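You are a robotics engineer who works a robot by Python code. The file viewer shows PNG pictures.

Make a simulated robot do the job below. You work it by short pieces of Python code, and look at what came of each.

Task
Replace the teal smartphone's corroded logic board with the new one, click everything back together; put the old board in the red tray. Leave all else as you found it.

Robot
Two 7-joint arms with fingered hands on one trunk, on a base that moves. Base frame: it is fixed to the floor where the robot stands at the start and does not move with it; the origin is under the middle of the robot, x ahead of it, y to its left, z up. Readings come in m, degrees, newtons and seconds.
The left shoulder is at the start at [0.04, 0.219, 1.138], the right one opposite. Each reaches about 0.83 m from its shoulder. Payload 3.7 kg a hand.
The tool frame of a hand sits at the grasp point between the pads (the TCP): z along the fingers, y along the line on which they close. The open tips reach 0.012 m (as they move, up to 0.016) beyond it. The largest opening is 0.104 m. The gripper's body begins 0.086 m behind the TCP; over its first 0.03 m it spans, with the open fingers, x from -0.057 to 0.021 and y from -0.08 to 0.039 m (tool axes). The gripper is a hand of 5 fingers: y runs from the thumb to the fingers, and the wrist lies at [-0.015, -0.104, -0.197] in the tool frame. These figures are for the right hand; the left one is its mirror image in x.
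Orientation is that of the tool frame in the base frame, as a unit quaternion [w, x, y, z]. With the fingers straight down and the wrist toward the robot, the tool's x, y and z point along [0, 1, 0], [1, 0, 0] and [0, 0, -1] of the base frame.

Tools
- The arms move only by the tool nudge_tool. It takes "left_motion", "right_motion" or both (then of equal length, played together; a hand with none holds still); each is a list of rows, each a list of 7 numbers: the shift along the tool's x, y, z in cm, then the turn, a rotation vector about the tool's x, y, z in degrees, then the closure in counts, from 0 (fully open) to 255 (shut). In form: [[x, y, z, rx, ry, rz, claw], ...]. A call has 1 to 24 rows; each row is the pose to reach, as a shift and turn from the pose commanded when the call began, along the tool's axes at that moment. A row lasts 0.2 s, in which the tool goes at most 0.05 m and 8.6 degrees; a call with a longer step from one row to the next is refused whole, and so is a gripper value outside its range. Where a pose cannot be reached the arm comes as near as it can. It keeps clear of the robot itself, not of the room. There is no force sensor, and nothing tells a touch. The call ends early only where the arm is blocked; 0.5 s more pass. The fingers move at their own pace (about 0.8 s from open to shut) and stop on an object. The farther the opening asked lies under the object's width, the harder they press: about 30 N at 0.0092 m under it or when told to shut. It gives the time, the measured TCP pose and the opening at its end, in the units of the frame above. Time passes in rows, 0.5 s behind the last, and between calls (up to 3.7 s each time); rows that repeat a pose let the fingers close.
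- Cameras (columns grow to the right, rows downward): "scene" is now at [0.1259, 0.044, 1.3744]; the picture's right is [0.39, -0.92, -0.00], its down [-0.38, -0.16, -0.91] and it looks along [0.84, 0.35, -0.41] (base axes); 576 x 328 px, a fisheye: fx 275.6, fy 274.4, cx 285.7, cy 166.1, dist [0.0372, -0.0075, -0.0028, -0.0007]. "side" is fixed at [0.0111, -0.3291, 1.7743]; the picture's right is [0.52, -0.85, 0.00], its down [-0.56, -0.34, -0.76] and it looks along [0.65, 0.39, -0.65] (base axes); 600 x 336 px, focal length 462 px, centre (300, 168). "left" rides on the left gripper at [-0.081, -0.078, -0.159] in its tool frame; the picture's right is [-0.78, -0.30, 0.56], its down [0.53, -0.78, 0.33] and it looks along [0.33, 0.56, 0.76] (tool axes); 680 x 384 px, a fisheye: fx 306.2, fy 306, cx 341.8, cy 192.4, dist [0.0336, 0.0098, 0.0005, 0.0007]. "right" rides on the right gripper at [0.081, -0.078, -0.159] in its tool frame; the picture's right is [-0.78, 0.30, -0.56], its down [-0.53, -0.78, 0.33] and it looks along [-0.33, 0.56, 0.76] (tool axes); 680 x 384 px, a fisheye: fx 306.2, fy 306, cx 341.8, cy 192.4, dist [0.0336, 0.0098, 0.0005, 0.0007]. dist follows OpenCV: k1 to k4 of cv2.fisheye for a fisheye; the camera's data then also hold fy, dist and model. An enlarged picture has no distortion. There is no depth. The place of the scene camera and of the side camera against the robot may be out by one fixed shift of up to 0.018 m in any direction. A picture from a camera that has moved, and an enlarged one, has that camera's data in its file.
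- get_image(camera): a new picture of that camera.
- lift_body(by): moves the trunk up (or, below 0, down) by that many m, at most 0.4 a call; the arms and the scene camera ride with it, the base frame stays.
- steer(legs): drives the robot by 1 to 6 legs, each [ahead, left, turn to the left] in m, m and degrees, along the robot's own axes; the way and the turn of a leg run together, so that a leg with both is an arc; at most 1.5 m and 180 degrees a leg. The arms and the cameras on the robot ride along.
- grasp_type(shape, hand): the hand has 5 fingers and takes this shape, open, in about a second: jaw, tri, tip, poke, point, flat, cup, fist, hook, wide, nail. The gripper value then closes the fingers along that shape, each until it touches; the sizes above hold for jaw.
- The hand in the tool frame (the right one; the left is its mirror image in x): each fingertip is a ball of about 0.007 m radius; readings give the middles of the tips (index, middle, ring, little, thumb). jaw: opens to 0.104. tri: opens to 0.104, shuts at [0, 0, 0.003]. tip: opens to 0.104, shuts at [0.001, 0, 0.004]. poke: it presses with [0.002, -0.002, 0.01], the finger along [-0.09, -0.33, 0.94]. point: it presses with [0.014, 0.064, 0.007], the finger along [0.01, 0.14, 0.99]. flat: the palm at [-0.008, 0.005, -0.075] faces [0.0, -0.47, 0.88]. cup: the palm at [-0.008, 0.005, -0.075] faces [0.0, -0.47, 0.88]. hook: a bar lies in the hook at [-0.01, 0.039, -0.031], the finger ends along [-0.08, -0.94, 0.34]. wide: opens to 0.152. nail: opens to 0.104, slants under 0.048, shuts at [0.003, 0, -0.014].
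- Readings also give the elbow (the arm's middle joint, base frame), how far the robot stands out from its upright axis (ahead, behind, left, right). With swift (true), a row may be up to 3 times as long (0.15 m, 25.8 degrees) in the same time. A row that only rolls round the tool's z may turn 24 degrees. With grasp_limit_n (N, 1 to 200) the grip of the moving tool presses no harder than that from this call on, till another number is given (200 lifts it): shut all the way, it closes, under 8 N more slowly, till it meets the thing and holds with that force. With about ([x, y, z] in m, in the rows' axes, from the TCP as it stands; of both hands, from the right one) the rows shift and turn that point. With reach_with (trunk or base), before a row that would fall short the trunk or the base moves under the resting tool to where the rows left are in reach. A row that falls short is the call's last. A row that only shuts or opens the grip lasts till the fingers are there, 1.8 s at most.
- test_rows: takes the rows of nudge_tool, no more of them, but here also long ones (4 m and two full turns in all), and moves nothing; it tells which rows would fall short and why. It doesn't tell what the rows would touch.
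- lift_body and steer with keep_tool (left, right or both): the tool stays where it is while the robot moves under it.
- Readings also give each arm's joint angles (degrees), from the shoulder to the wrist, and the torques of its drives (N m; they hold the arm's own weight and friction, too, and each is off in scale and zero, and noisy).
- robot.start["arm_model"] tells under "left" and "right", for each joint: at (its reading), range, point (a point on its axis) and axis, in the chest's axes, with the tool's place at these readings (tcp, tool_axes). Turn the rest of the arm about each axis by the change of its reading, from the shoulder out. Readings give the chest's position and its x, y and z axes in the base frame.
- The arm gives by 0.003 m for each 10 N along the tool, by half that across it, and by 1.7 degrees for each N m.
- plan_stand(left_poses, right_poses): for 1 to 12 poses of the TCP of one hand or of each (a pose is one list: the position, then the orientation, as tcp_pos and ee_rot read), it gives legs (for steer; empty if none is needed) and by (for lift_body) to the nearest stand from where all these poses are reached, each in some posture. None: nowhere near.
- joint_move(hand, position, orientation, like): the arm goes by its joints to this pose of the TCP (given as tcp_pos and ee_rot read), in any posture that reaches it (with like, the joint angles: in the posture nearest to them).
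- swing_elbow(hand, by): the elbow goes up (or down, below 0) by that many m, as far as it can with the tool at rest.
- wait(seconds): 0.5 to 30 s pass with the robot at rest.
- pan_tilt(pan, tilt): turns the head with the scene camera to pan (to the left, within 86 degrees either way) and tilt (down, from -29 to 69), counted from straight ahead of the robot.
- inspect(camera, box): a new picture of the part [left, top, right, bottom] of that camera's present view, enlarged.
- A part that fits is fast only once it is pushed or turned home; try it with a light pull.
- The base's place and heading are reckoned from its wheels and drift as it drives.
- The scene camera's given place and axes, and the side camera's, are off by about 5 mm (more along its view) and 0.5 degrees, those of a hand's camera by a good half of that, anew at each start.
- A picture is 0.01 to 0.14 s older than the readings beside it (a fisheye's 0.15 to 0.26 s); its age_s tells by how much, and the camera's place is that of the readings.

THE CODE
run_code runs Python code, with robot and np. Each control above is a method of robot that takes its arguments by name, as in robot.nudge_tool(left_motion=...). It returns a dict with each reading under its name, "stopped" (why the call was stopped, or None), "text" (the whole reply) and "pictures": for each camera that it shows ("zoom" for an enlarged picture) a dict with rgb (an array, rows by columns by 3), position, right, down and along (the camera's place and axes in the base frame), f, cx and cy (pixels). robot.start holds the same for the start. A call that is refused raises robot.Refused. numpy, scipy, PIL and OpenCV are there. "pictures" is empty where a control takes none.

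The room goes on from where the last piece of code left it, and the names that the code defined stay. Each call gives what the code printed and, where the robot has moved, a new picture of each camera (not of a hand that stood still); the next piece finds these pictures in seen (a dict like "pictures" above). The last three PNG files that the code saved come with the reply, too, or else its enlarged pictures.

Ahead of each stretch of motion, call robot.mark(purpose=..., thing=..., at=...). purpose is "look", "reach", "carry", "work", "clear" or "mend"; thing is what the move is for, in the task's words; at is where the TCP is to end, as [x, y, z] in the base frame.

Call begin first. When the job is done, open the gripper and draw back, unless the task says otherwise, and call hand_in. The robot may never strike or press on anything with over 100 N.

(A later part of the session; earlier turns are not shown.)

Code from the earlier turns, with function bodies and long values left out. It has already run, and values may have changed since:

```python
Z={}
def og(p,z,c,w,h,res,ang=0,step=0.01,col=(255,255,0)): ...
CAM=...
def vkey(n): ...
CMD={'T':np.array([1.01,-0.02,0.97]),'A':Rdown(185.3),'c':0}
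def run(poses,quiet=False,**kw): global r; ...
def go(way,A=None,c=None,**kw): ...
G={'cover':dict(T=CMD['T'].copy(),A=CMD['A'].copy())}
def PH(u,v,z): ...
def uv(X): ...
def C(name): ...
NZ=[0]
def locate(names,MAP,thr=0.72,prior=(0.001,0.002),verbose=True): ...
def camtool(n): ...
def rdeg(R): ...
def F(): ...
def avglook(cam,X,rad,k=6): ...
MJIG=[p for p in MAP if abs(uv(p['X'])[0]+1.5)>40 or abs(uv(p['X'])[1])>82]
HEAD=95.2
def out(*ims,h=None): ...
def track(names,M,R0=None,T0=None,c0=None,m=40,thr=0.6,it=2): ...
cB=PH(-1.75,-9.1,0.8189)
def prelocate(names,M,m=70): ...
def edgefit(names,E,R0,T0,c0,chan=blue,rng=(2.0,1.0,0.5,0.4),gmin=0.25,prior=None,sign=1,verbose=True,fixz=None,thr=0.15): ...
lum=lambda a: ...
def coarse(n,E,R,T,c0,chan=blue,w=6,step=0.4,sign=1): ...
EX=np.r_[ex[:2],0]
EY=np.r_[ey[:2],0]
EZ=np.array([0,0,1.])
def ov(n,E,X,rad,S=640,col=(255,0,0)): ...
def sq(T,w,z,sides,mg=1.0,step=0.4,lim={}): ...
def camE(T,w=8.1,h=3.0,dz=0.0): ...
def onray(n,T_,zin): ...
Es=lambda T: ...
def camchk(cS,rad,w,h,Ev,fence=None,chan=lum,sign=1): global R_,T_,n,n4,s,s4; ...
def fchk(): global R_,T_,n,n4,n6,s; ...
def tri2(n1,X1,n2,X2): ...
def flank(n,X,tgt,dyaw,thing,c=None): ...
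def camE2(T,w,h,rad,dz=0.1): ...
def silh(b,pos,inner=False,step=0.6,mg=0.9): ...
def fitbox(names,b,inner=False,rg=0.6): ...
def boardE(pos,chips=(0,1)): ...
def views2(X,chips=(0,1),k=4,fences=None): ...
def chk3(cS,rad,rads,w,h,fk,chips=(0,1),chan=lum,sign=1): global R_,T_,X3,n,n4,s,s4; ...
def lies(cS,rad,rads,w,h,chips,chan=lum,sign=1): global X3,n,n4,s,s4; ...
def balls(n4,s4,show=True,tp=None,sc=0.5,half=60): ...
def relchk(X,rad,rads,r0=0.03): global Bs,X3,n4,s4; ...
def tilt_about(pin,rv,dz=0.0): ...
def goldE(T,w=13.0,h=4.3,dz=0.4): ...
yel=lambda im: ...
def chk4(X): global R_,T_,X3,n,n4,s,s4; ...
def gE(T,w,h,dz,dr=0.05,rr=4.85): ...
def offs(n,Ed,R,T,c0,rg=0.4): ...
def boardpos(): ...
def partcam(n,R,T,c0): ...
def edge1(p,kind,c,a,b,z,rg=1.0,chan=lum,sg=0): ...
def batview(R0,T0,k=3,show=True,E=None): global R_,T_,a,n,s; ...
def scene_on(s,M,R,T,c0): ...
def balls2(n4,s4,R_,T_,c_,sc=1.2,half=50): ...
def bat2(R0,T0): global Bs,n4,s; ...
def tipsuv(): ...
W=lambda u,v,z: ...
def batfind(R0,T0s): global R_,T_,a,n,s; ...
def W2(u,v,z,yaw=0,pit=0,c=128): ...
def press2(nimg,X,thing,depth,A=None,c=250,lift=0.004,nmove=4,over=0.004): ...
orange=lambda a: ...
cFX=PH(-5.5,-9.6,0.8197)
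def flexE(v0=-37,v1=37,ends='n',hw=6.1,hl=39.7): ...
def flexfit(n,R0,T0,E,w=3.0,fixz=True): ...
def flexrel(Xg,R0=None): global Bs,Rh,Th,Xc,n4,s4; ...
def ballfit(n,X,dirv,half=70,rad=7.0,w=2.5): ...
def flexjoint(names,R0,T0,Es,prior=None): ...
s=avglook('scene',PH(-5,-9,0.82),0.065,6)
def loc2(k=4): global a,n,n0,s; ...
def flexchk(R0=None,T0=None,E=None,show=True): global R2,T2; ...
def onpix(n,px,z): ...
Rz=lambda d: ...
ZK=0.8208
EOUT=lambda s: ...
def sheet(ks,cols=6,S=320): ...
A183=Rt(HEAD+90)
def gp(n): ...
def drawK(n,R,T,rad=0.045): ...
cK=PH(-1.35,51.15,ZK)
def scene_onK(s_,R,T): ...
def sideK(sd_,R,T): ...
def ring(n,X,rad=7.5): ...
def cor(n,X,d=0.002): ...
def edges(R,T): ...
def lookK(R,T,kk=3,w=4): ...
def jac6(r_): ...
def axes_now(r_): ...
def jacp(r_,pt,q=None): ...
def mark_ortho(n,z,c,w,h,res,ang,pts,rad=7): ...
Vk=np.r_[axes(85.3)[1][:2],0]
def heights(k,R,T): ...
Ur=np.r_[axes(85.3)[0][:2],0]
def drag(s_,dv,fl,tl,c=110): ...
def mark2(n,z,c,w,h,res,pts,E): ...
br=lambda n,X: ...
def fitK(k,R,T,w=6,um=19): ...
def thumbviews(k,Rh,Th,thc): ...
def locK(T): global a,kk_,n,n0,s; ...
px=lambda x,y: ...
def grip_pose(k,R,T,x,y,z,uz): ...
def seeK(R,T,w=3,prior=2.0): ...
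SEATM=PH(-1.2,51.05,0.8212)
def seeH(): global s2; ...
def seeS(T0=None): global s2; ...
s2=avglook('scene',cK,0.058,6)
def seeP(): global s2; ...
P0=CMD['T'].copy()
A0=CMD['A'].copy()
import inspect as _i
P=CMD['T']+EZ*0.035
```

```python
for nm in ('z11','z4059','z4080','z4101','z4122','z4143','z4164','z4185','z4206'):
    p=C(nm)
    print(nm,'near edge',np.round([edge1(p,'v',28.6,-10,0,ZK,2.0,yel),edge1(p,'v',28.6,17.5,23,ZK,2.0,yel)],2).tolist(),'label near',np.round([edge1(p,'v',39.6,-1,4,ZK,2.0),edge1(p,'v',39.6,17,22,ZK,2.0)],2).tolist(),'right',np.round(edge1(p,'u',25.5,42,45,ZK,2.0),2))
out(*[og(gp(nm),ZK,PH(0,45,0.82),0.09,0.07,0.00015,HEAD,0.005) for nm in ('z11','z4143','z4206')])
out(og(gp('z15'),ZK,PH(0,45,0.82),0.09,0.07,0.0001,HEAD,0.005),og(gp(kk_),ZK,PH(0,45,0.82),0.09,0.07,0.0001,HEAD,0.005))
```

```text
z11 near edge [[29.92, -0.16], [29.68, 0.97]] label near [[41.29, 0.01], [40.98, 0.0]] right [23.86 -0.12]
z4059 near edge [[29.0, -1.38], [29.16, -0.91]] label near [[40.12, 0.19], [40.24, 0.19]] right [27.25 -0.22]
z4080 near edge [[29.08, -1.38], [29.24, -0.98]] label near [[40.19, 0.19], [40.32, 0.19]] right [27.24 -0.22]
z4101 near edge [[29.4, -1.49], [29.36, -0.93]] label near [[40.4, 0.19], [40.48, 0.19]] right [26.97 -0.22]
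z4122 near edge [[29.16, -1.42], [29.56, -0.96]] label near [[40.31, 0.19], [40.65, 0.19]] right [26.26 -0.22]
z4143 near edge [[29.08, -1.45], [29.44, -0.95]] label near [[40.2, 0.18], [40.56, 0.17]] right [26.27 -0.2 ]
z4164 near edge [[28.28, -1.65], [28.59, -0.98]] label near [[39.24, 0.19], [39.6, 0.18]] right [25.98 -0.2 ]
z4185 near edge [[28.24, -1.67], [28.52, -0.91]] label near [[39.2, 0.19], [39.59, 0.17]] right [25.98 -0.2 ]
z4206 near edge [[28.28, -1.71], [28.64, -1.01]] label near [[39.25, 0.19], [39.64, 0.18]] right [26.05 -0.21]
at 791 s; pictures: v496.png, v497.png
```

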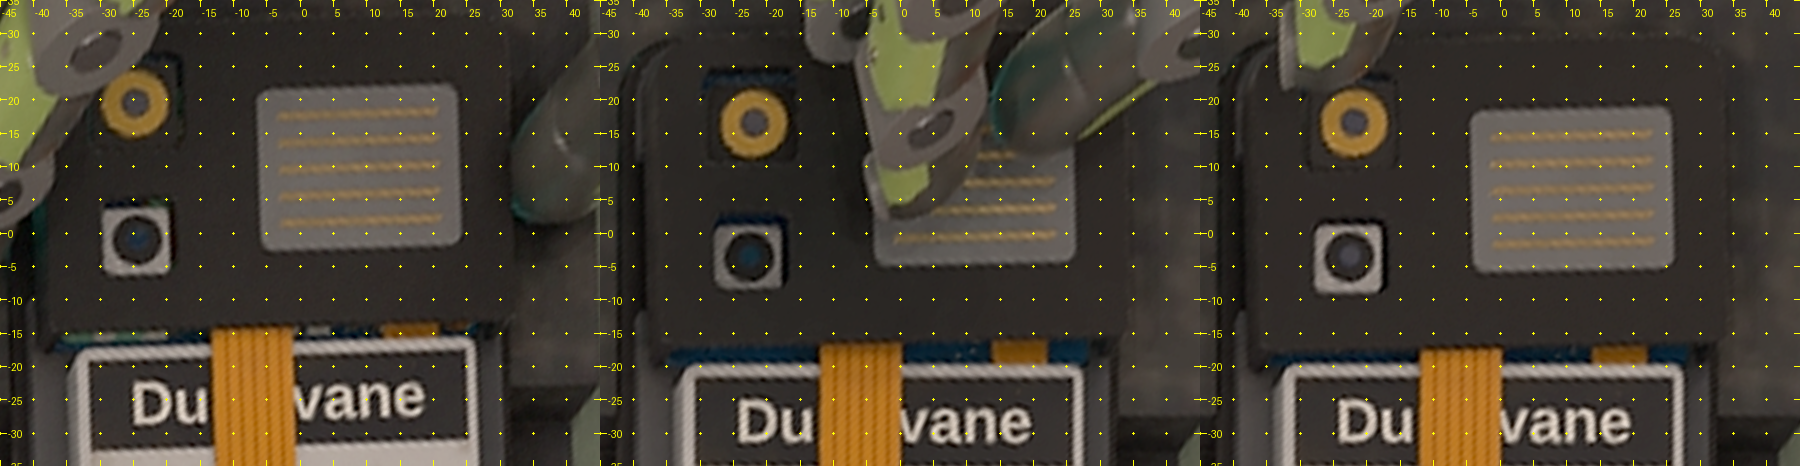

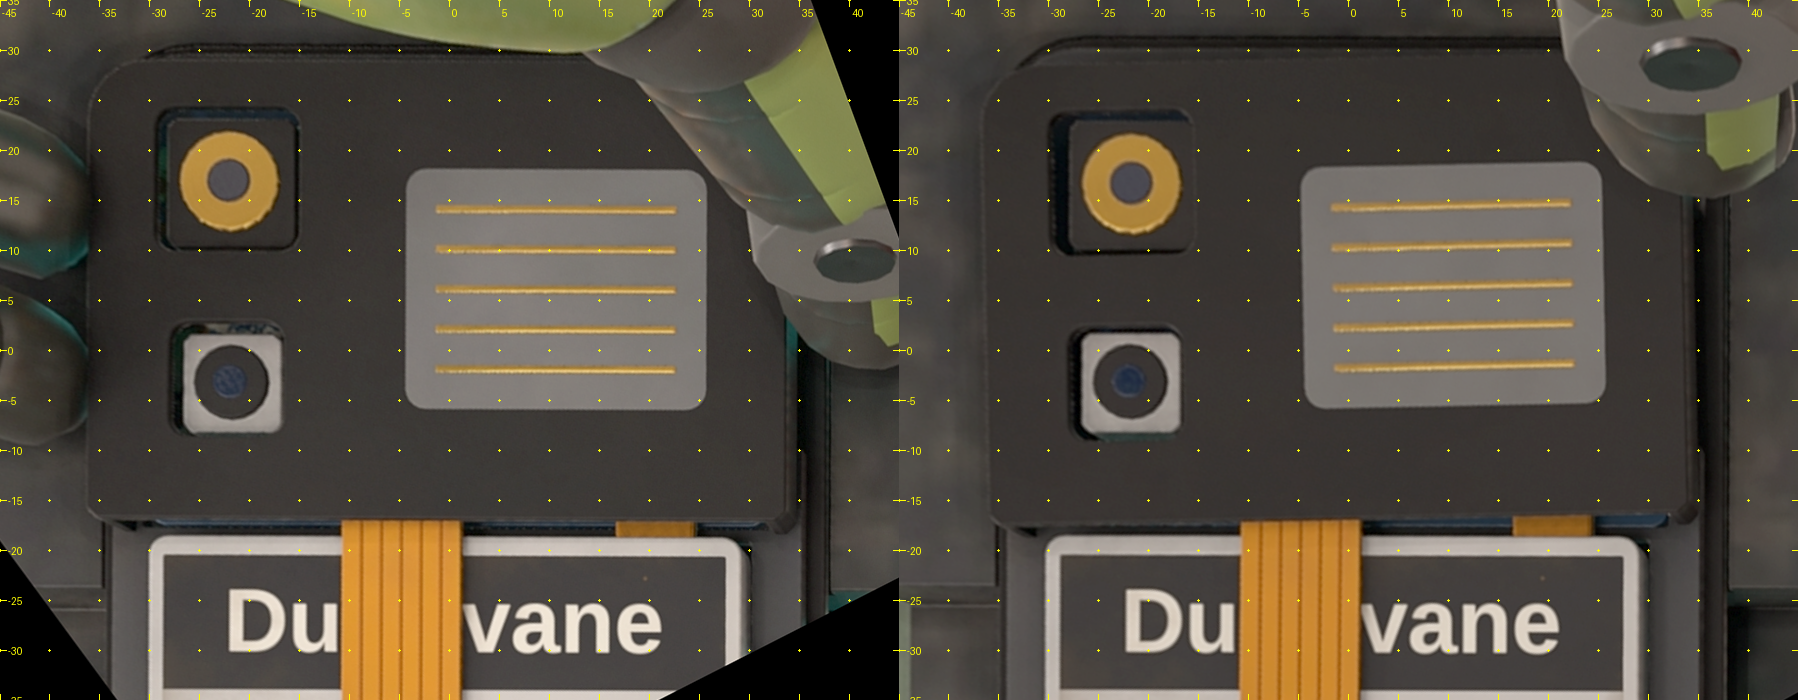

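```python
ks=[k for k in Z.keys()][:50];print(ks)
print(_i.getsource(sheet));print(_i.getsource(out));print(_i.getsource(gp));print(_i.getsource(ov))
for k in ['g_cover','g_cover_s','h_cover','r_cover','r_cover2','a1','a2','a3','a4','a5','a6','a7','a8','a9','b1','b2','ph1','e1']:
    if k in Z: print(k,CAM.get(k),Z[k]['rgb'].shape,np.round(Z[k]['position'],3),round(float(Z[k]['f'])))
```

```text
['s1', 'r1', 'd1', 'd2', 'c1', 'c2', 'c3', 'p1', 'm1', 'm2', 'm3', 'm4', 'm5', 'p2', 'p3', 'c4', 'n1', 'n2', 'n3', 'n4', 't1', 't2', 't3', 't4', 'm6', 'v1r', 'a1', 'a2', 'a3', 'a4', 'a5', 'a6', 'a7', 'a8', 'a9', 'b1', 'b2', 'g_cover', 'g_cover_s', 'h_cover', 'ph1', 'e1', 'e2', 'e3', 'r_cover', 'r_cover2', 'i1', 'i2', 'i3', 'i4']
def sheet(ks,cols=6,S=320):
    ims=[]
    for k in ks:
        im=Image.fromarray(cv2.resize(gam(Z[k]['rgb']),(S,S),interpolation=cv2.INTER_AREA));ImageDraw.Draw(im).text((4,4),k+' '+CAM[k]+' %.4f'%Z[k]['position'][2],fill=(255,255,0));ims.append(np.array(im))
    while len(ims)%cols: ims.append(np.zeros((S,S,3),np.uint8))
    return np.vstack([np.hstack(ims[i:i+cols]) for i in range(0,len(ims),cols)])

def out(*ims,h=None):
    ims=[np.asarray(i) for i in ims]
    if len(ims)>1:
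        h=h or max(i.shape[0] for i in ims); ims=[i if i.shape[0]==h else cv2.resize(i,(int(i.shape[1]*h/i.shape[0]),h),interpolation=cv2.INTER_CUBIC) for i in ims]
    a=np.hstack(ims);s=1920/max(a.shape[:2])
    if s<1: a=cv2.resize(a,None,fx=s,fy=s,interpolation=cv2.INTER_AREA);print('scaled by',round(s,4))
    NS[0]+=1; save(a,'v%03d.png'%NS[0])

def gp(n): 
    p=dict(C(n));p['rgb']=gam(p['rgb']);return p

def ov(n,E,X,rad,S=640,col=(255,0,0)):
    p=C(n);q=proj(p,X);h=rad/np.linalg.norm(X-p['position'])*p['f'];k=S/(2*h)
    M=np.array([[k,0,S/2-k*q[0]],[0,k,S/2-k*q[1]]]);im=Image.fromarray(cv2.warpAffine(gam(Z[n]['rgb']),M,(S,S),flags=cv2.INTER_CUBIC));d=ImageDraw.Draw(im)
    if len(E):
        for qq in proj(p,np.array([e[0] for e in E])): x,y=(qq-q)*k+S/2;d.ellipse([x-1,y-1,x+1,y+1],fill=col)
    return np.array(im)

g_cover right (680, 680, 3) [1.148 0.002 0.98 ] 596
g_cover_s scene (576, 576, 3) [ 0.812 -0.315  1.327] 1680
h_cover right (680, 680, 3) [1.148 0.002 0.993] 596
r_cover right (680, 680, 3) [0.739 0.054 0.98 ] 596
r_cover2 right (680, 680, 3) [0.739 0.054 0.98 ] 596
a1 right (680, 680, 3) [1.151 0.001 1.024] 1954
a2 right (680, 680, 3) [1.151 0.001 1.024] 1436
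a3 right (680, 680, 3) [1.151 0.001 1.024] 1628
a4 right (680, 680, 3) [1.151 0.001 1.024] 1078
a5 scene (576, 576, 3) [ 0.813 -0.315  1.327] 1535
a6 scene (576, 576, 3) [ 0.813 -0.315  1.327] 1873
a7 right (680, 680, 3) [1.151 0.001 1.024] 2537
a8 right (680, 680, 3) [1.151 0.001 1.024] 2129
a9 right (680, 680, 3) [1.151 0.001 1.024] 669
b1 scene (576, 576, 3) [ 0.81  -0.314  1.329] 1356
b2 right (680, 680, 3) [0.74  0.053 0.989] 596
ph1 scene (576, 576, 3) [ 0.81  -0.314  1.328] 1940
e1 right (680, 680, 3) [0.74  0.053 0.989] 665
at 791 s; pictures: none, as the robot has not moved
```

```python
out(sheet(['a1','a2','a3','a4','a5','a6','a7','a8'],4,480))
out(sheet(['a9','g_cover','g_cover_s','h_cover','b1','b2','r_cover','r_cover2'],4,480))
out(sheet(['p1','p2','p3','ph1','e1','e2','e3','v1r'],4,480))
```

```text
Traceback (most recent call last):
  File "code515", line 3, in <module>
    out(sheet(['p1','p2','p3','ph1','e1','e2','e3','v1r'],4,480))
        ~~~~~^^^^^^^^^^^^^^^^^^^^^^^^^^^^^^^^^^^^^^^^^^^^^^^^^^^
  File "code451", line 5, in sheet
    im=Image.fromarray(cv2.resize(gam(Z[k]['rgb']),(S,S),interpolation=cv2.INTER_AREA));ImageDraw.Draw(im).text((4,4),k+' '+CAM[k]+' %.4f'%Z[k]['position'][2],fill=(255,255,0));ims.append(np.array(im))
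                                                                                                                            ~~~^^^
KeyError: 'p2'
at 791 s; pictures: v498.png, v499.png
```

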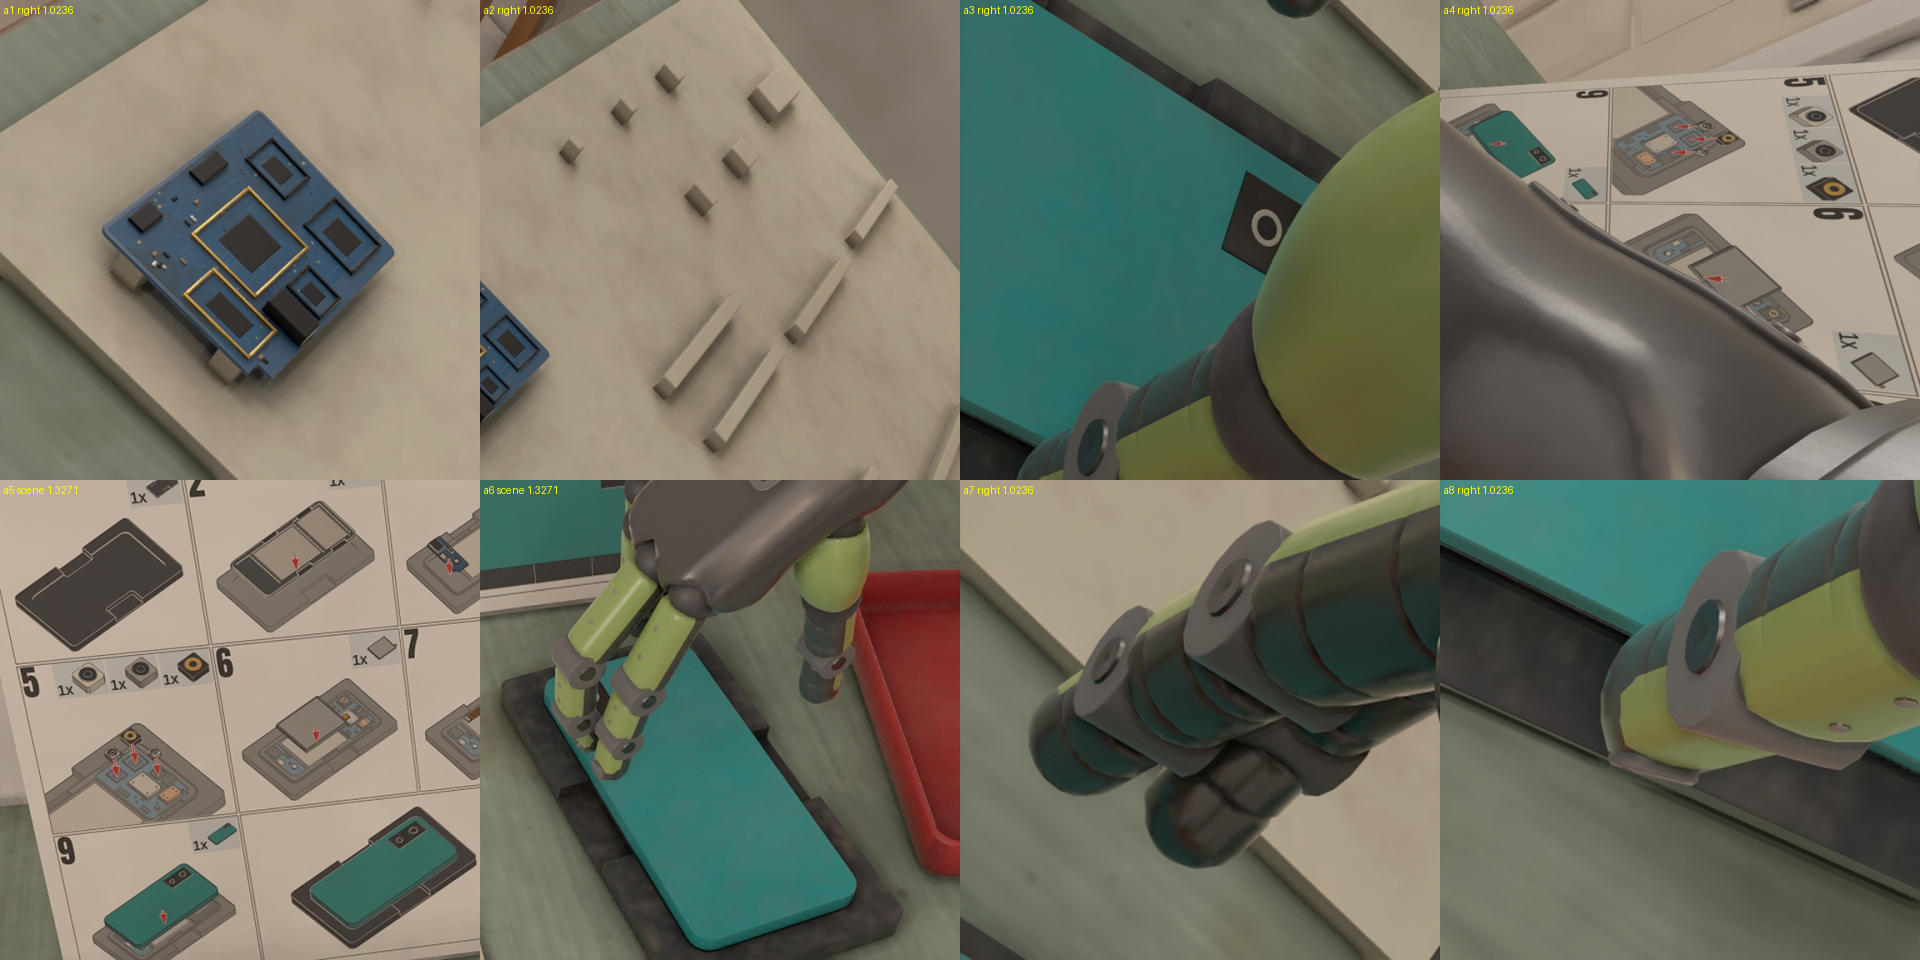

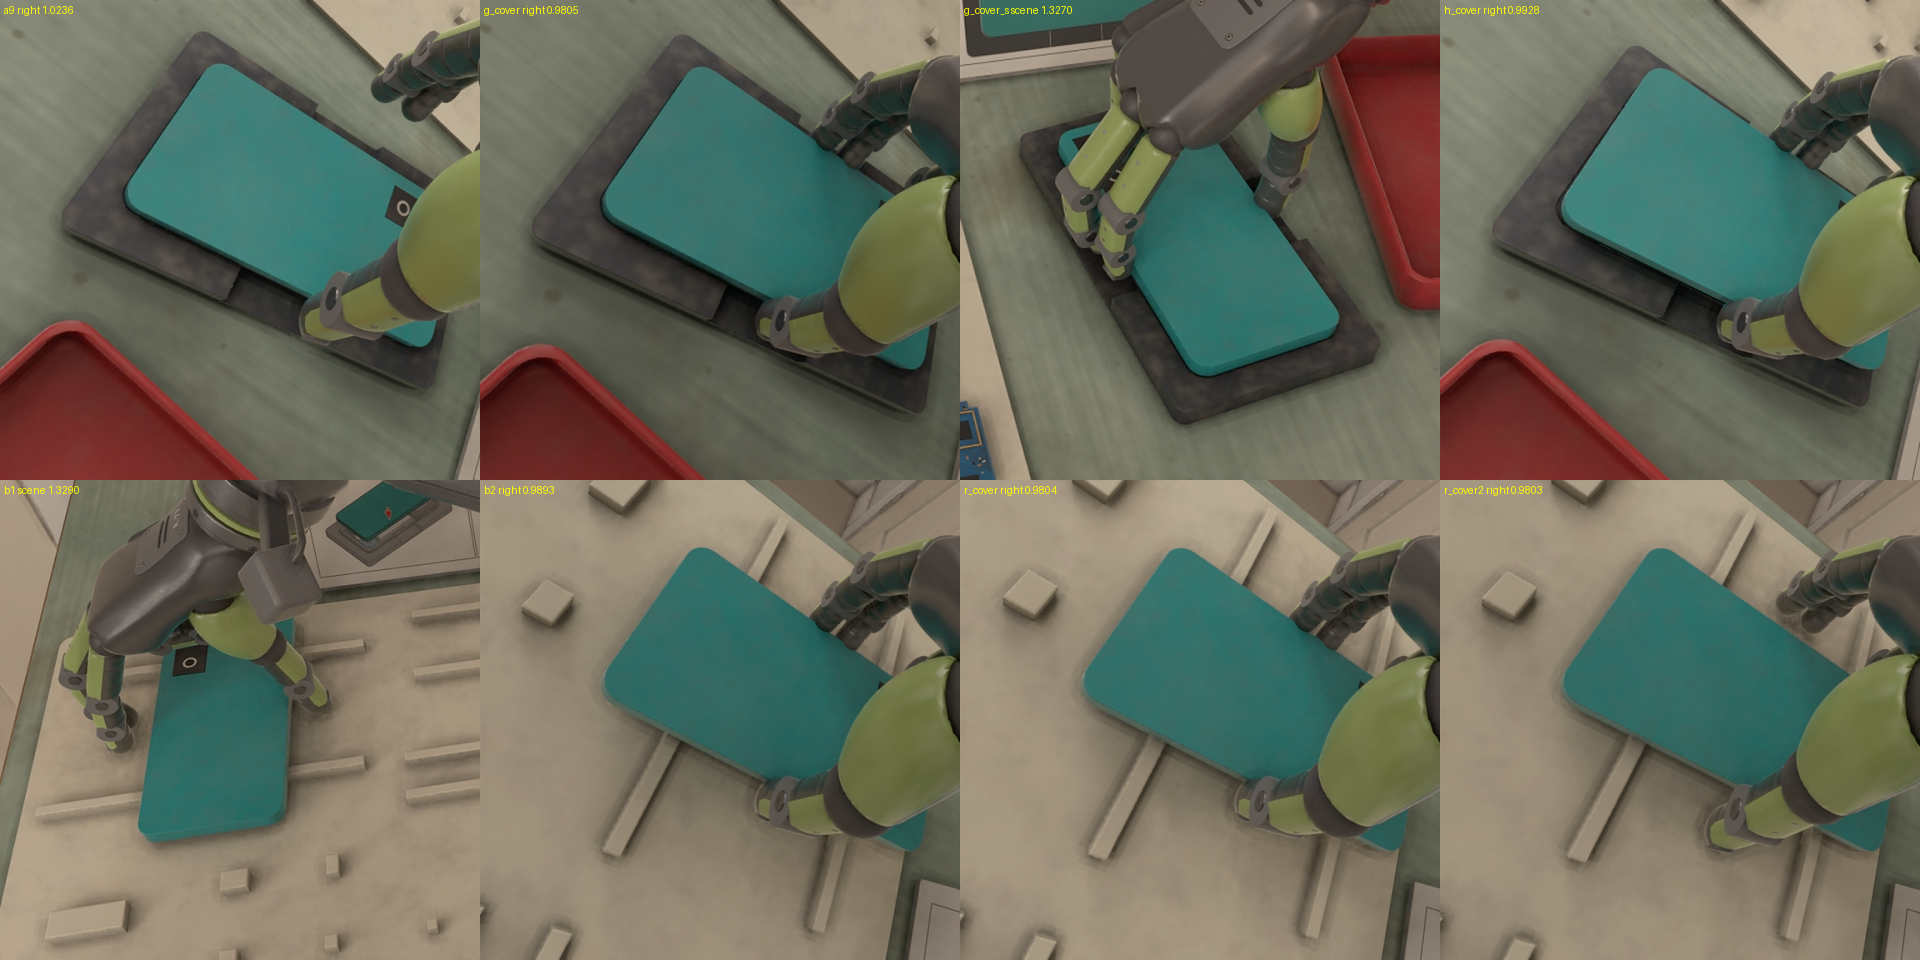

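```python
print([ (k,vkey(k)) for k in ['a9','a3','a8','a6','g_cover','g_cover_s','h_cover']])
for nm in (['a9','a3','a8'],['g_cover'],['a6'],['g_cover_s']):
    R_,T_=track(nm,MJIG,Rz(1.9),np.array([1.0584,0.0649,0.8197]),cFX)
    print(nm,uv(T_),rdeg(R_))
print(cFX,uv(cFX))
```

```text
[('a9', ('right', np.float64(1.1514), np.float64(0.0013), np.float64(1.0236))), ('a3', ('right', np.float64(1.1514), np.float64(0.0013), np.float64(1.0236))), ('a8', ('right', np.float64(1.1514), np.float64(0.0013), np.float64(1.0236))), ('a6', ('scene', np.float64(0.8126), np.float64(-0.3152), np.float64(1.3271))), ('g_cover', ('right', np.float64(1.1483), np.float64(0.0022), np.float64(0.9805))), ('g_cover_s', ('scene', np.float64(0.812), np.float64(-0.3151), np.float64(1.327))), ('h_cover', ('right', np.float64(1.1483), np.float64(0.0021), np.float64(0.9928)))]
track 17 obs; centre [ -4.1  -7.5 821.3] moved [1.4 2.1 1.6] rot [ 1.5 -0.6  1.6] res 0.45
['a9', 'a3', 'a8'] [ -4.1  -7.5 821.3] [ 1.5 -0.6  1.6]
track 17 obs; centre [ -4.1  -6.7 820. ] moved [1.4 2.9 0.3] rot [ 0.5 -0.2  1.7] res 0.35
['g_cover'] [ -4.1  -6.7 820. ] [ 0.5 -0.2  1.7]
track 19 obs; centre [ -6.4 -10.3 822.8] moved [-0.9 -0.7  3.1] rot [-0.3 -0.4  1.8] res 0.3
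['a6'] [ -6.4 -10.3 822.8] [-0.3 -0.4  1.8]
track 19 obs; centre [ -5.7  -8.8 822. ] moved [-0.2  0.8  2.3] rot [-0.2 -0.4  1.8] res 0.3
['g_cover_s'] [ -5.7  -8.8 822. ] [-0.2 -0.4  1.8]
[1.0603 0.0613 0.8197] [ -5.5  -9.6 819.7]
at 791 s; pictures: none, as the robot has not moved
```

```python
Rj,Tj=Rz(1.75),PH(-4.1,-6.7,0.8197)
def moved_copy(k,new,Rj=Rj,Tj=Tj,c0=cFX):
    z=dict(Z[k]);z['position']=Rj.T@(z['position']-Tj)+c0
    for key in('right','down','along'): z[key]=Rj.T@z[key]
    Z[new]=z;CAM[new]=CAM[k];return new
for k in ['a9','a3','a8','a6','g_cover','g_cover_s','h_cover']: moved_copy(k,'o_'+k)
for nm in (['o_a9','o_a3','o_a8'],['o_g_cover'],['o_h_cover']):
    prelocate(nm,MJIG);locate(nm,MJIG,0.6,prior=(0.003,0.003))
for k in ('o_a6','o_g_cover_s'): scene_on(k,MJIG,np.eye(3),cB,cB)
out(*[og(gp(k),0.8223,PH(0,0,0.82),0.11,0.19,0.00022,HEAD,0.01) for k in ('o_a9','o_g_cover','o_a6','o_g_cover_s')])
```

```text
locate right 18 patches; offset [ 0.5  -0.3  -1.63 -1.03 -0.03  3.54] median res 0.56
locate right 16 patches; offset [-0.24 -0.07 -0.41  0.15  1.8   0.84] median res 0.43
locate right 12 patches; offset [-0.57  1.32 -0.04  0.4   0.29 -0.13] median res 0.38
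scene on 19 [-0.12 -0.09  0.  ] [0.6  0.31 0.  ]
scene on 19 [ 0.12 -0.02  0.  ] [0.44 0.36 0.  ]
scaled by 0.96
at 791 s; pictures: v500.png
```

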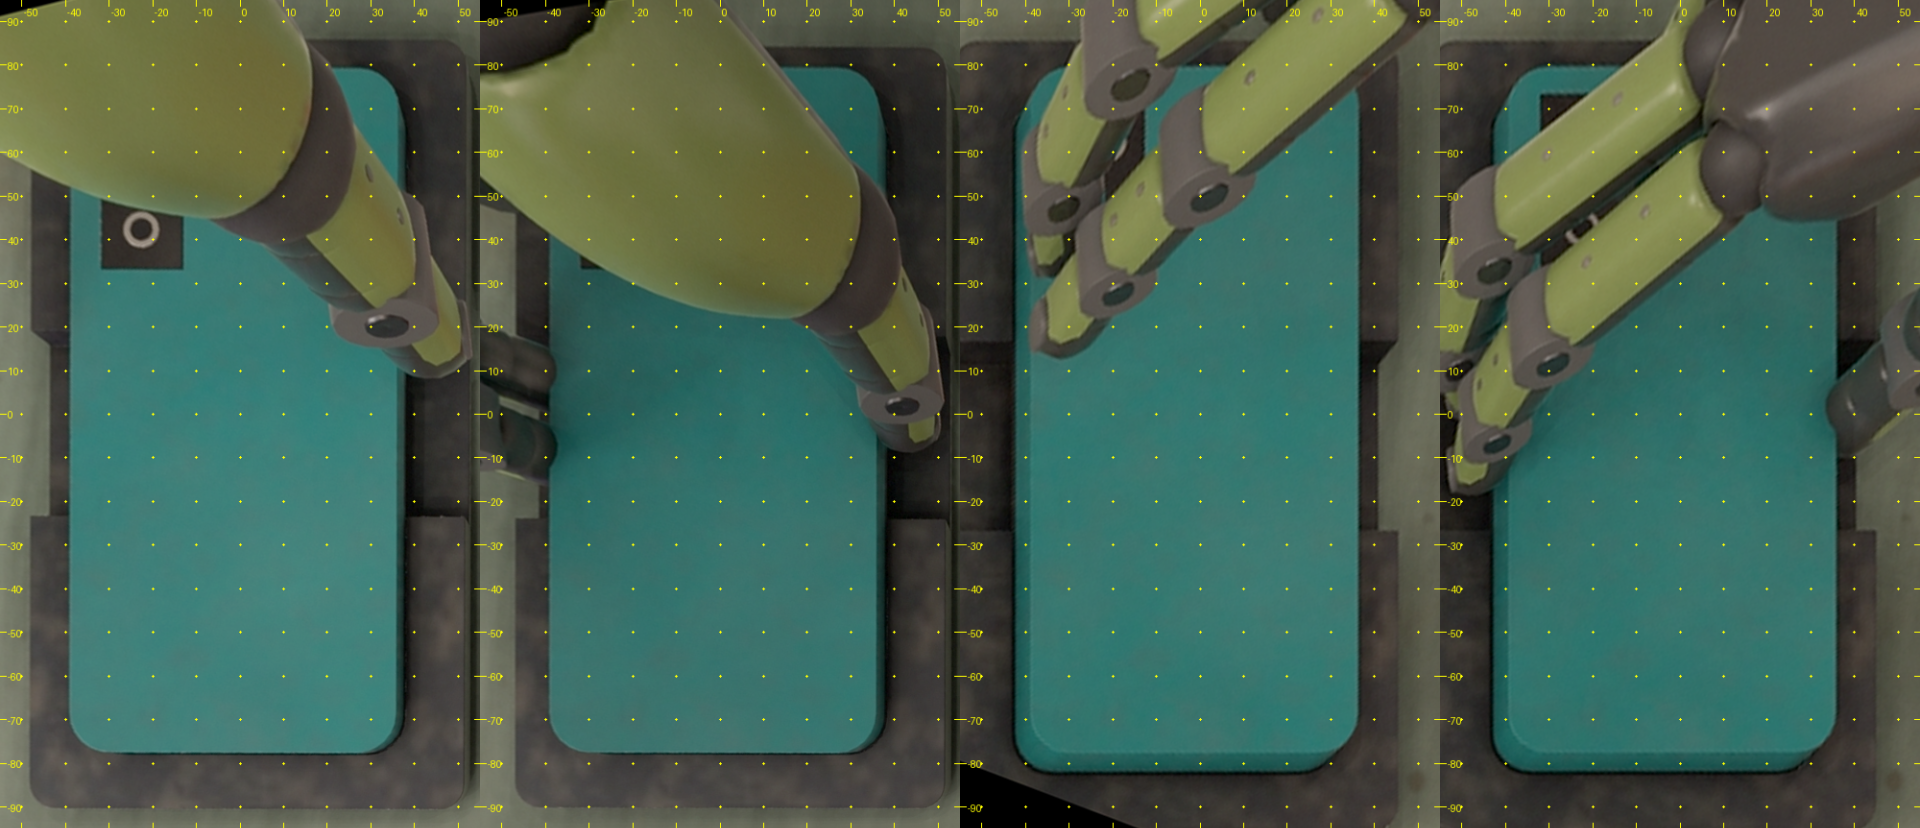

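```python
def teal(im):
    f=im.astype(float)+6
    return np.log(f[...,1])-np.log(f[...,0])
for k in ('o_a9','o_g_cover','o_a6','o_g_cover_s'):
    p=C(k);print(k,np.round(uv(p['position']),0))
    for z in (0.8223,):
        print('  left top',edge1(p,'u',-39,-68,-45,z,1.5,lum),edge1(p,'u',-39,-40,-25,z,1.5,lum),' right top',edge1(p,'u',35.8,-68,-45,z,1.0,lum),edge1(p,'u',35.8,-40,-25,z,1.0,lum),edge1(p,'u',35.8,55,68,z,1.0,lum),
          ' near',edge1(p,'v',-77.3,-28,-10,z,1.5,lum),edge1(p,'v',-77.3,8,25,z,1.5,lum),' far',edge1(p,'v',79.2,21,26,z,1.5,lum),edge1(p,'v',79.2,-29,-22,z,1.5,lum))
p=C('o_a9');print('window',edge1(p,'u',-31.8,35,45,0.8223,1.5,teal),edge1(p,'u',-13.2,35,44,0.8223,1.5,teal),edge1(p,'v',33.4,-30,-15,0.8223,1.5,teal))
out(ov('o_a6',[],PH(0,-70,0.82),0.05,950),ov('o_a9',[],PH(20,-60,0.82),0.04,950))
out(ov('o_h_cover',[],PH(20,-45,0.825),0.05,950),ov('o_a8',[],PH(36,0,0.82),0.035,950))
```

```text
o_a9 [  79.  -78. 1022.]
  left top (-39.25, 0.16) (-39.22, 0.18)  right top (35.76, -0.25) (35.85, -0.24) (36.18, -0.14)  near (-77.43, 0.31) (-77.53, 0.39)  far (79.5, -0.18) (80.45, -0.0)
o_g_cover [ 76. -76. 978.]
  left top (-39.26, 0.15) (-39.26, 0.17)  right top (35.76, -0.24) (35.81, -0.23) (36.52, -0.08)  near (-77.43, 0.32) (-77.52, 0.43)  far (79.58, -0.18) (78.1, -0.0)
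o_a6 [-277. -371. 1327.]
  left top (-39.1, 0.06) (-39.06, 0.06)  right top (36.16, -0.25) (36.16, -0.23) (36.32, -0.23)  near (-77.65, 0.05) (-77.59, 0.06)  far (78.89, 0.0) (78.62, 0.0)
o_g_cover_s [-278. -371. 1327.]
  left top (-39.54, 0.05) (-39.54, 0.05)  right top (35.68, -0.23) (35.71, -0.22) (35.4, -0.0)  near (-77.53, 0.05) (-77.44, 0.06)  far (79.53, -0.0) (79.86, -0.16)
window (-31.62, -0.1) (-13.58, 0.16) (33.78, -0.15)
at 791 s; pictures: v501.png, v502.png
```

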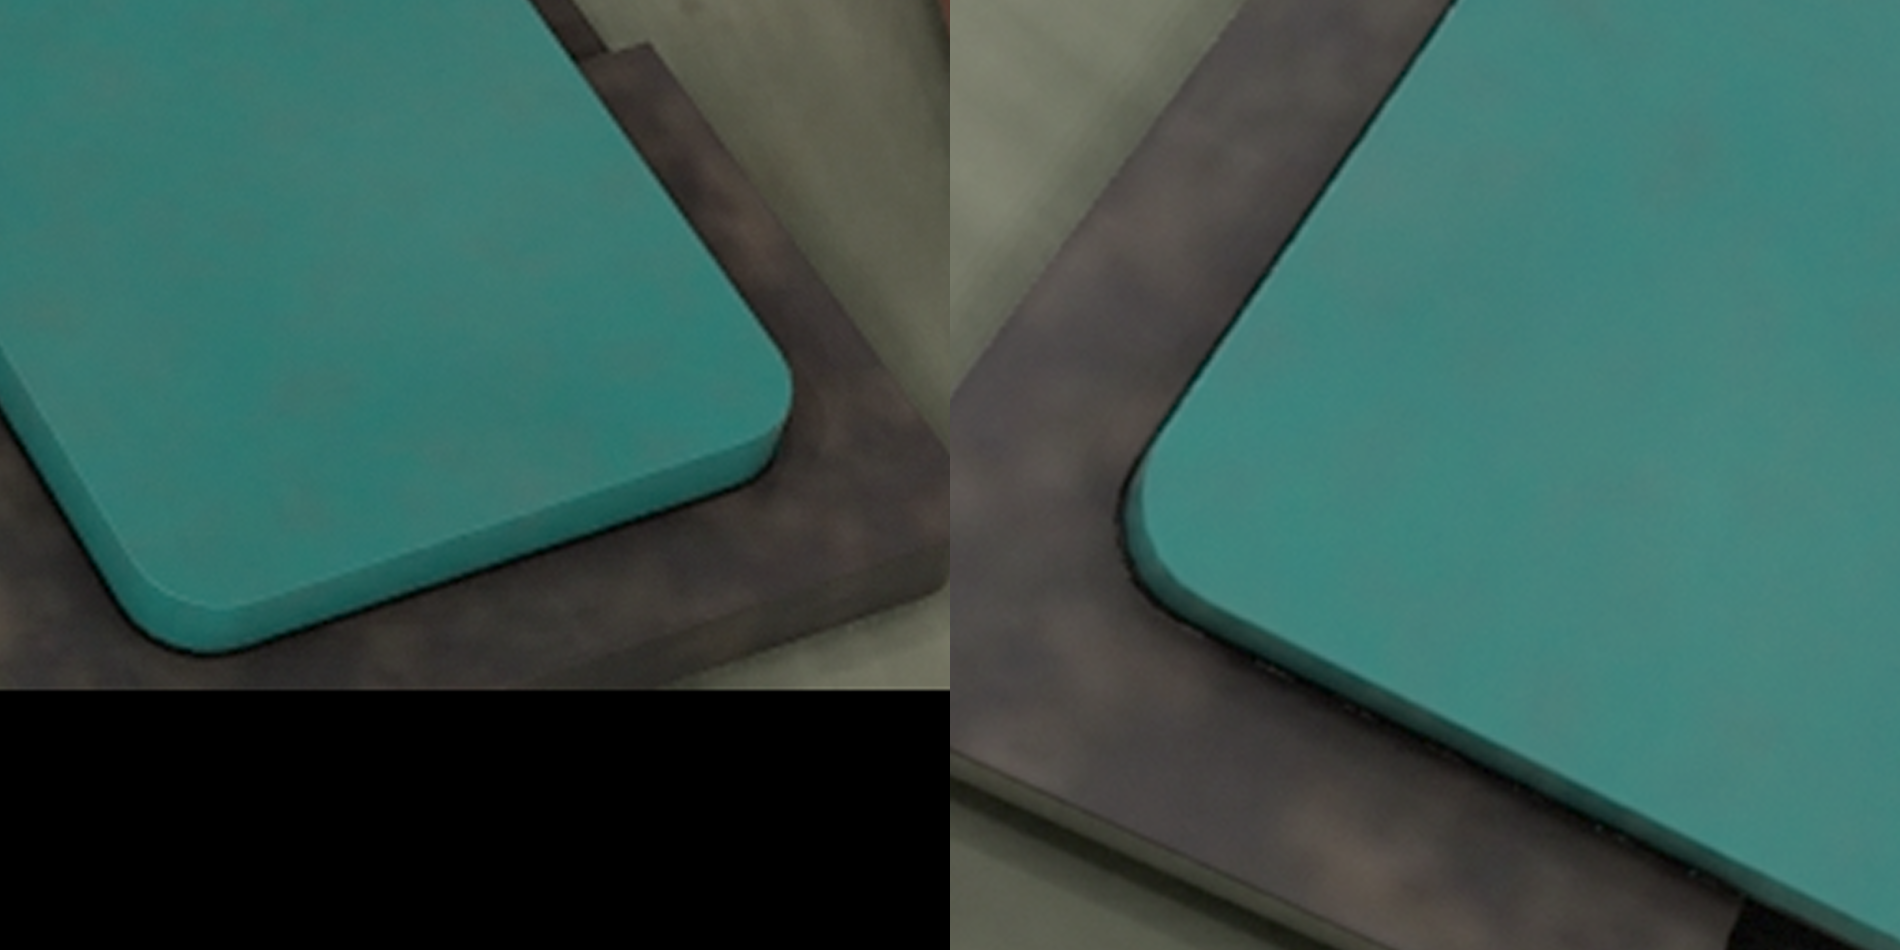

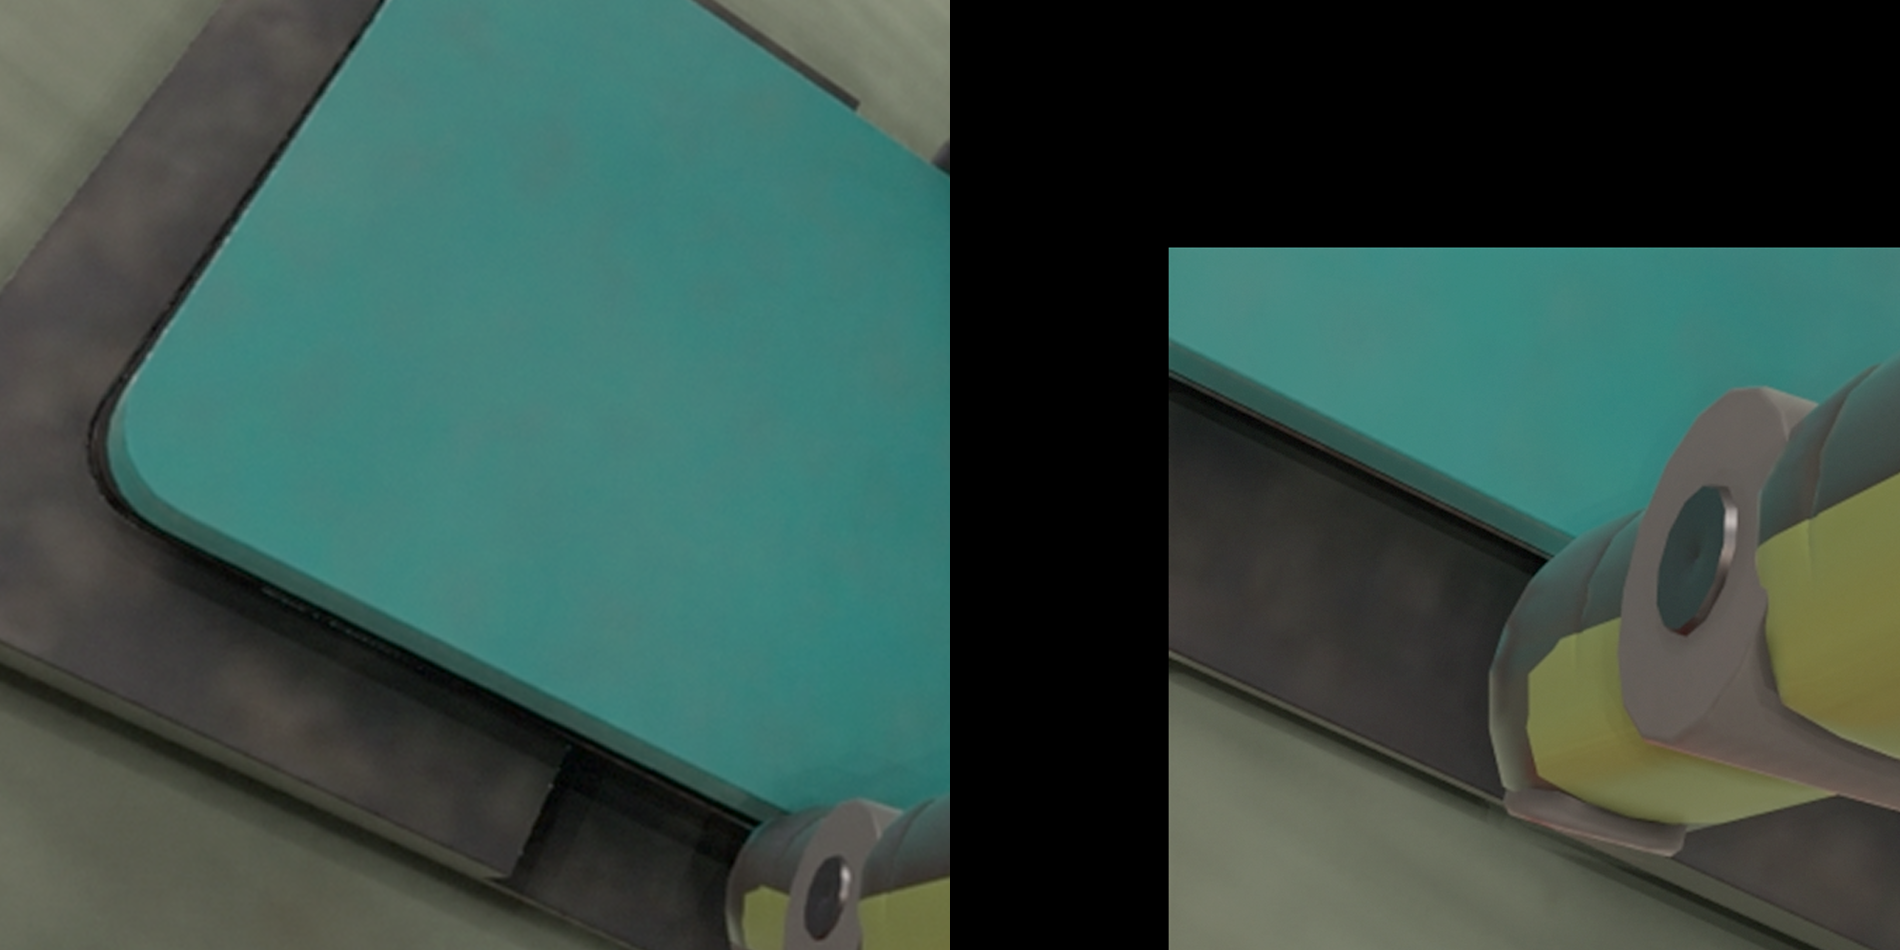

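```python
ZC=0.8223;cC=PH(-1.72,1.0,ZC)
def rr_pts(u0,u1,v0,v1,z,rad,step=2.0):
    o={}
    o['l']=[(PH(u0,v,z),-EX) for v in np.arange(v0+rad+1,v1-rad,step)]
    o['r']=[(PH(u1,v,z),EX) for v in np.arange(v0+rad+1,v1-rad,step)]
    o['n']=[(PH(u,v0,z),-EY) for u in np.arange(u0+rad+1,u1-rad,step)]
    o['f']=[(PH(u,v1,z),EY) for u in np.arange(u0+rad+1,u1-rad,step)]
    for nm,(cu,cv,a0) in dict(nl=(u0+rad,v0+rad,180),nr=(u1-rad,v0+rad,270),fr=(u1-rad,v1-rad,0),fl=(u0+rad,v1-rad,90)).items():
        o[nm]=[(PH(cu+rad*np.cos(a_),cv+rad*np.sin(a_),z),EX*np.cos(a_)+EY*np.sin(a_)) for a_ in np.radians(a0+np.arange(7.5,90,15))]
    return o
for rad_ in (9,9.5,10,10.5):
    RRC=rr_pts(-39.25,35.8,-77.47,79.53,ZC,rad_)
    ECV=[e for e in RRC['l'] if uv(e[0])[1]<-20]+RRC['n']+[e for e in RRC['r'] if uv(e[0])[1]<-15 or uv(e[0])[1]>55]+RRC['nl']+RRC['nr']+RRC['fr']+[e for e in RRC['f'] if uv(e[0])[0]>20]
    R_,T_=edgefit(['o_g_cover'],ECV,np.eye(3),cC,cC,lum,(0.8,0.5,0.4),0.08,sign=-1)
sc=avglook('scene',np.array([0.668,0.14,0.82]),0.11,4)
out(ov(sc,[],np.array([0.668,0.14,0.82]),0.11,900),ov('b1',[],np.array([0.668,0.14,0.82]),0.11,900))
print(Ur,Vk)
```

```text
edgefit 105 pts, inl 103 centre [ -1.7   1.  822.2] moved [ 0.   0.  -0.1] rot [ 0.2  0.2 -0.2] res 0.027
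edgefit 101 pts, inl 97 centre [ -1.6   1.  822.4] moved [0.1 0.  0.1] rot [ 0.  -0.1 -0.2] res 0.024
edgefit 100 pts, inl 91 centre [ -1.5   1.  822.5] moved [0.2 0.  0.2] rot [-0.  -0.2 -0.2] res 0.025
edgefit 91 pts, inl 85 centre [ -1.7   1.  822.3] moved [0. 0. 0.] rot [ 0.1  0.1 -0.1] res 0.026
[ 0.9966 -0.0819  0.    ] [0.0819 0.9966 0.    ]
at 791 s; pictures: v503.png
```

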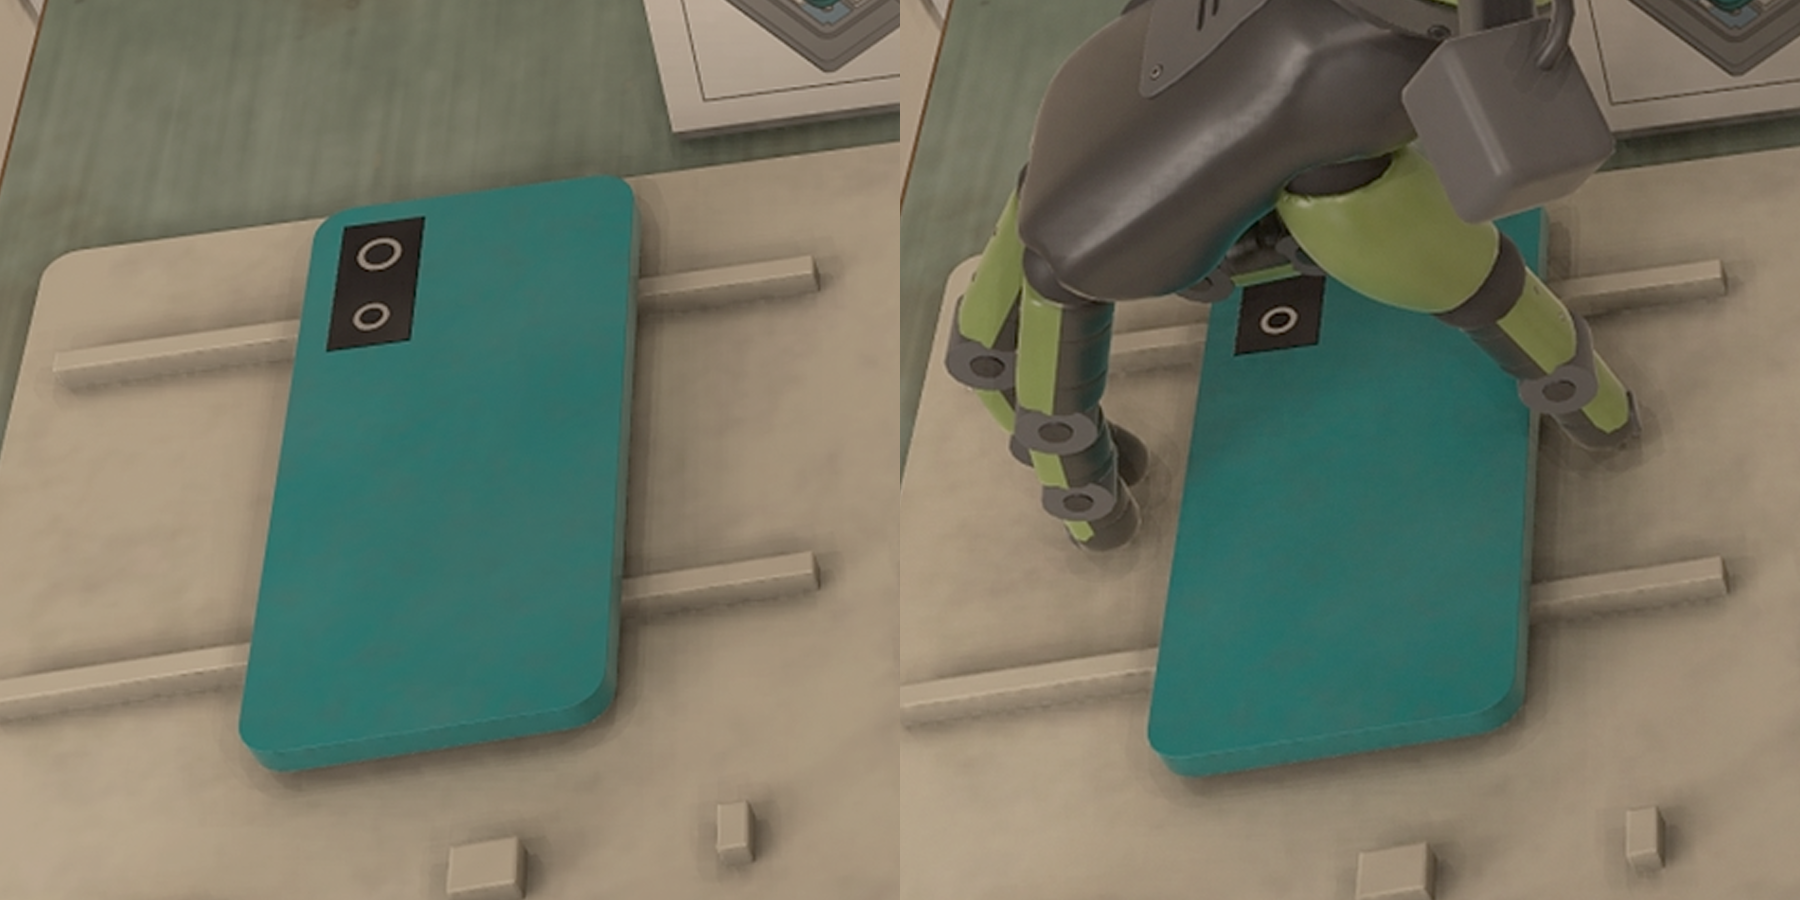

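```python
RRC=rr_pts(-39.25,35.8,-77.47,79.53,ZC,9.0)
E_l=[e for e in RRC['l'] if uv(e[0])[1]<-20];E_r=[e for e in RRC['r'] if uv(e[0])[1]<-15 or uv(e[0])[1]>55];E_f=[e for e in RRC['f'] if uv(e[0])[0]>20]
ECV=E_l+RRC['n']+E_r+RRC['nl']+RRC['nr']+RRC['fr']+E_f
def green(im): return np.log(im[...,1].astype(float)+6)
def drawC(n,R,T,rad=0.11,S=900):
    E=sum(RRC.values(),[])
    return ov(n,[(R@(e[0]-cC)+T,) for e in E],T,rad,S)
RS,TS=edgefit(['o_g_cover'],ECV,np.eye(3),cC,cC,green,(0.8,0.5,0.4),0.08,sign=-1)
RS9,TS9=edgefit(['o_a9'],ECV,np.eye(3),cC,cC,green,(0.8,0.5,0.4),0.08,sign=-1)
t,A=camtool('o_g_cover');print('orig grip: TCP',uv(t),'cover in tool',np.round(A.T@(TS-t)*1000,1),rdeg(A@A183.T))
T0=G['cover_rest']['T']+G['cover_rest']['A']@(A.T@(TS-t));R0=G['cover_rest']['A']@A.T@RS
def red(im): return np.log(im[...,0].astype(float)+6)
ESIL=E_l+RRC['n']+RRC['nl']+E_f
for k in ('r_cover','r_cover2','b2'):
    R1,T1=edgefit([k],ESIL,R0,coarse(k,ESIL,R0,T0,cC,red,5,0.5,1),cC,red,(1.5,0.8,0.5),0.1,sign=1,prior=0.3)
    t,A=camtool(k);print(k,np.round(T1,4),'tool',np.round(t,4),'in tool',np.round(A.T@(T1-t)*1000,1))
out(drawC('r_cover2',R1,T1),drawC(sc,R1,T1))
```

```text
edgefit 105 pts, inl 104 centre [ -1.7   1.  822.2] moved [ 0.   0.  -0.1] rot [ 0.2  0.2 -0.2] res 0.022
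edgefit 107 pts, inl 101 centre [ -1.6   1.  822.2] moved [ 0.1  0.  -0.1] rot [ 0.2  0.2 -0.2] res 0.026
orig grip: TCP [ -3.2   1.  821.6] cover in tool [-0.  -1.5 -0.6] [-0.   0.1  0.1]
edgefit 63 pts, inl 62 centre [-389.7   93.   821.3] moved [-388.   92.   -1.] rot [ 0.2  0.  -8.6] res 0.023
r_cover [0.6708 0.1418 0.8213] tool [0.6684 0.1418 0.8213] in tool [-0.1 -2.4  0. ]
edgefit 63 pts, inl 62 centre [-389.7   93.1  821.1] moved [-388.    92.1   -1.2] rot [ 0.2  0.  -8.5] res 0.018
r_cover2 [0.6708 0.1419 0.8211] tool [0.6685 0.1419 0.8212] in tool [-0.2 -2.4  0.1]
edgefit 62 pts, inl 61 centre [-388.4   92.3  830.3] moved [-386.7   91.3    8. ] rot [-0.4  0.  -8.6] res 0.026
b2 [0.6721 0.1412 0.8303] tool [0.6695 0.1412 0.8301] in tool [-0.2 -2.6 -0.2]
at 791 s; pictures: v504.png
```

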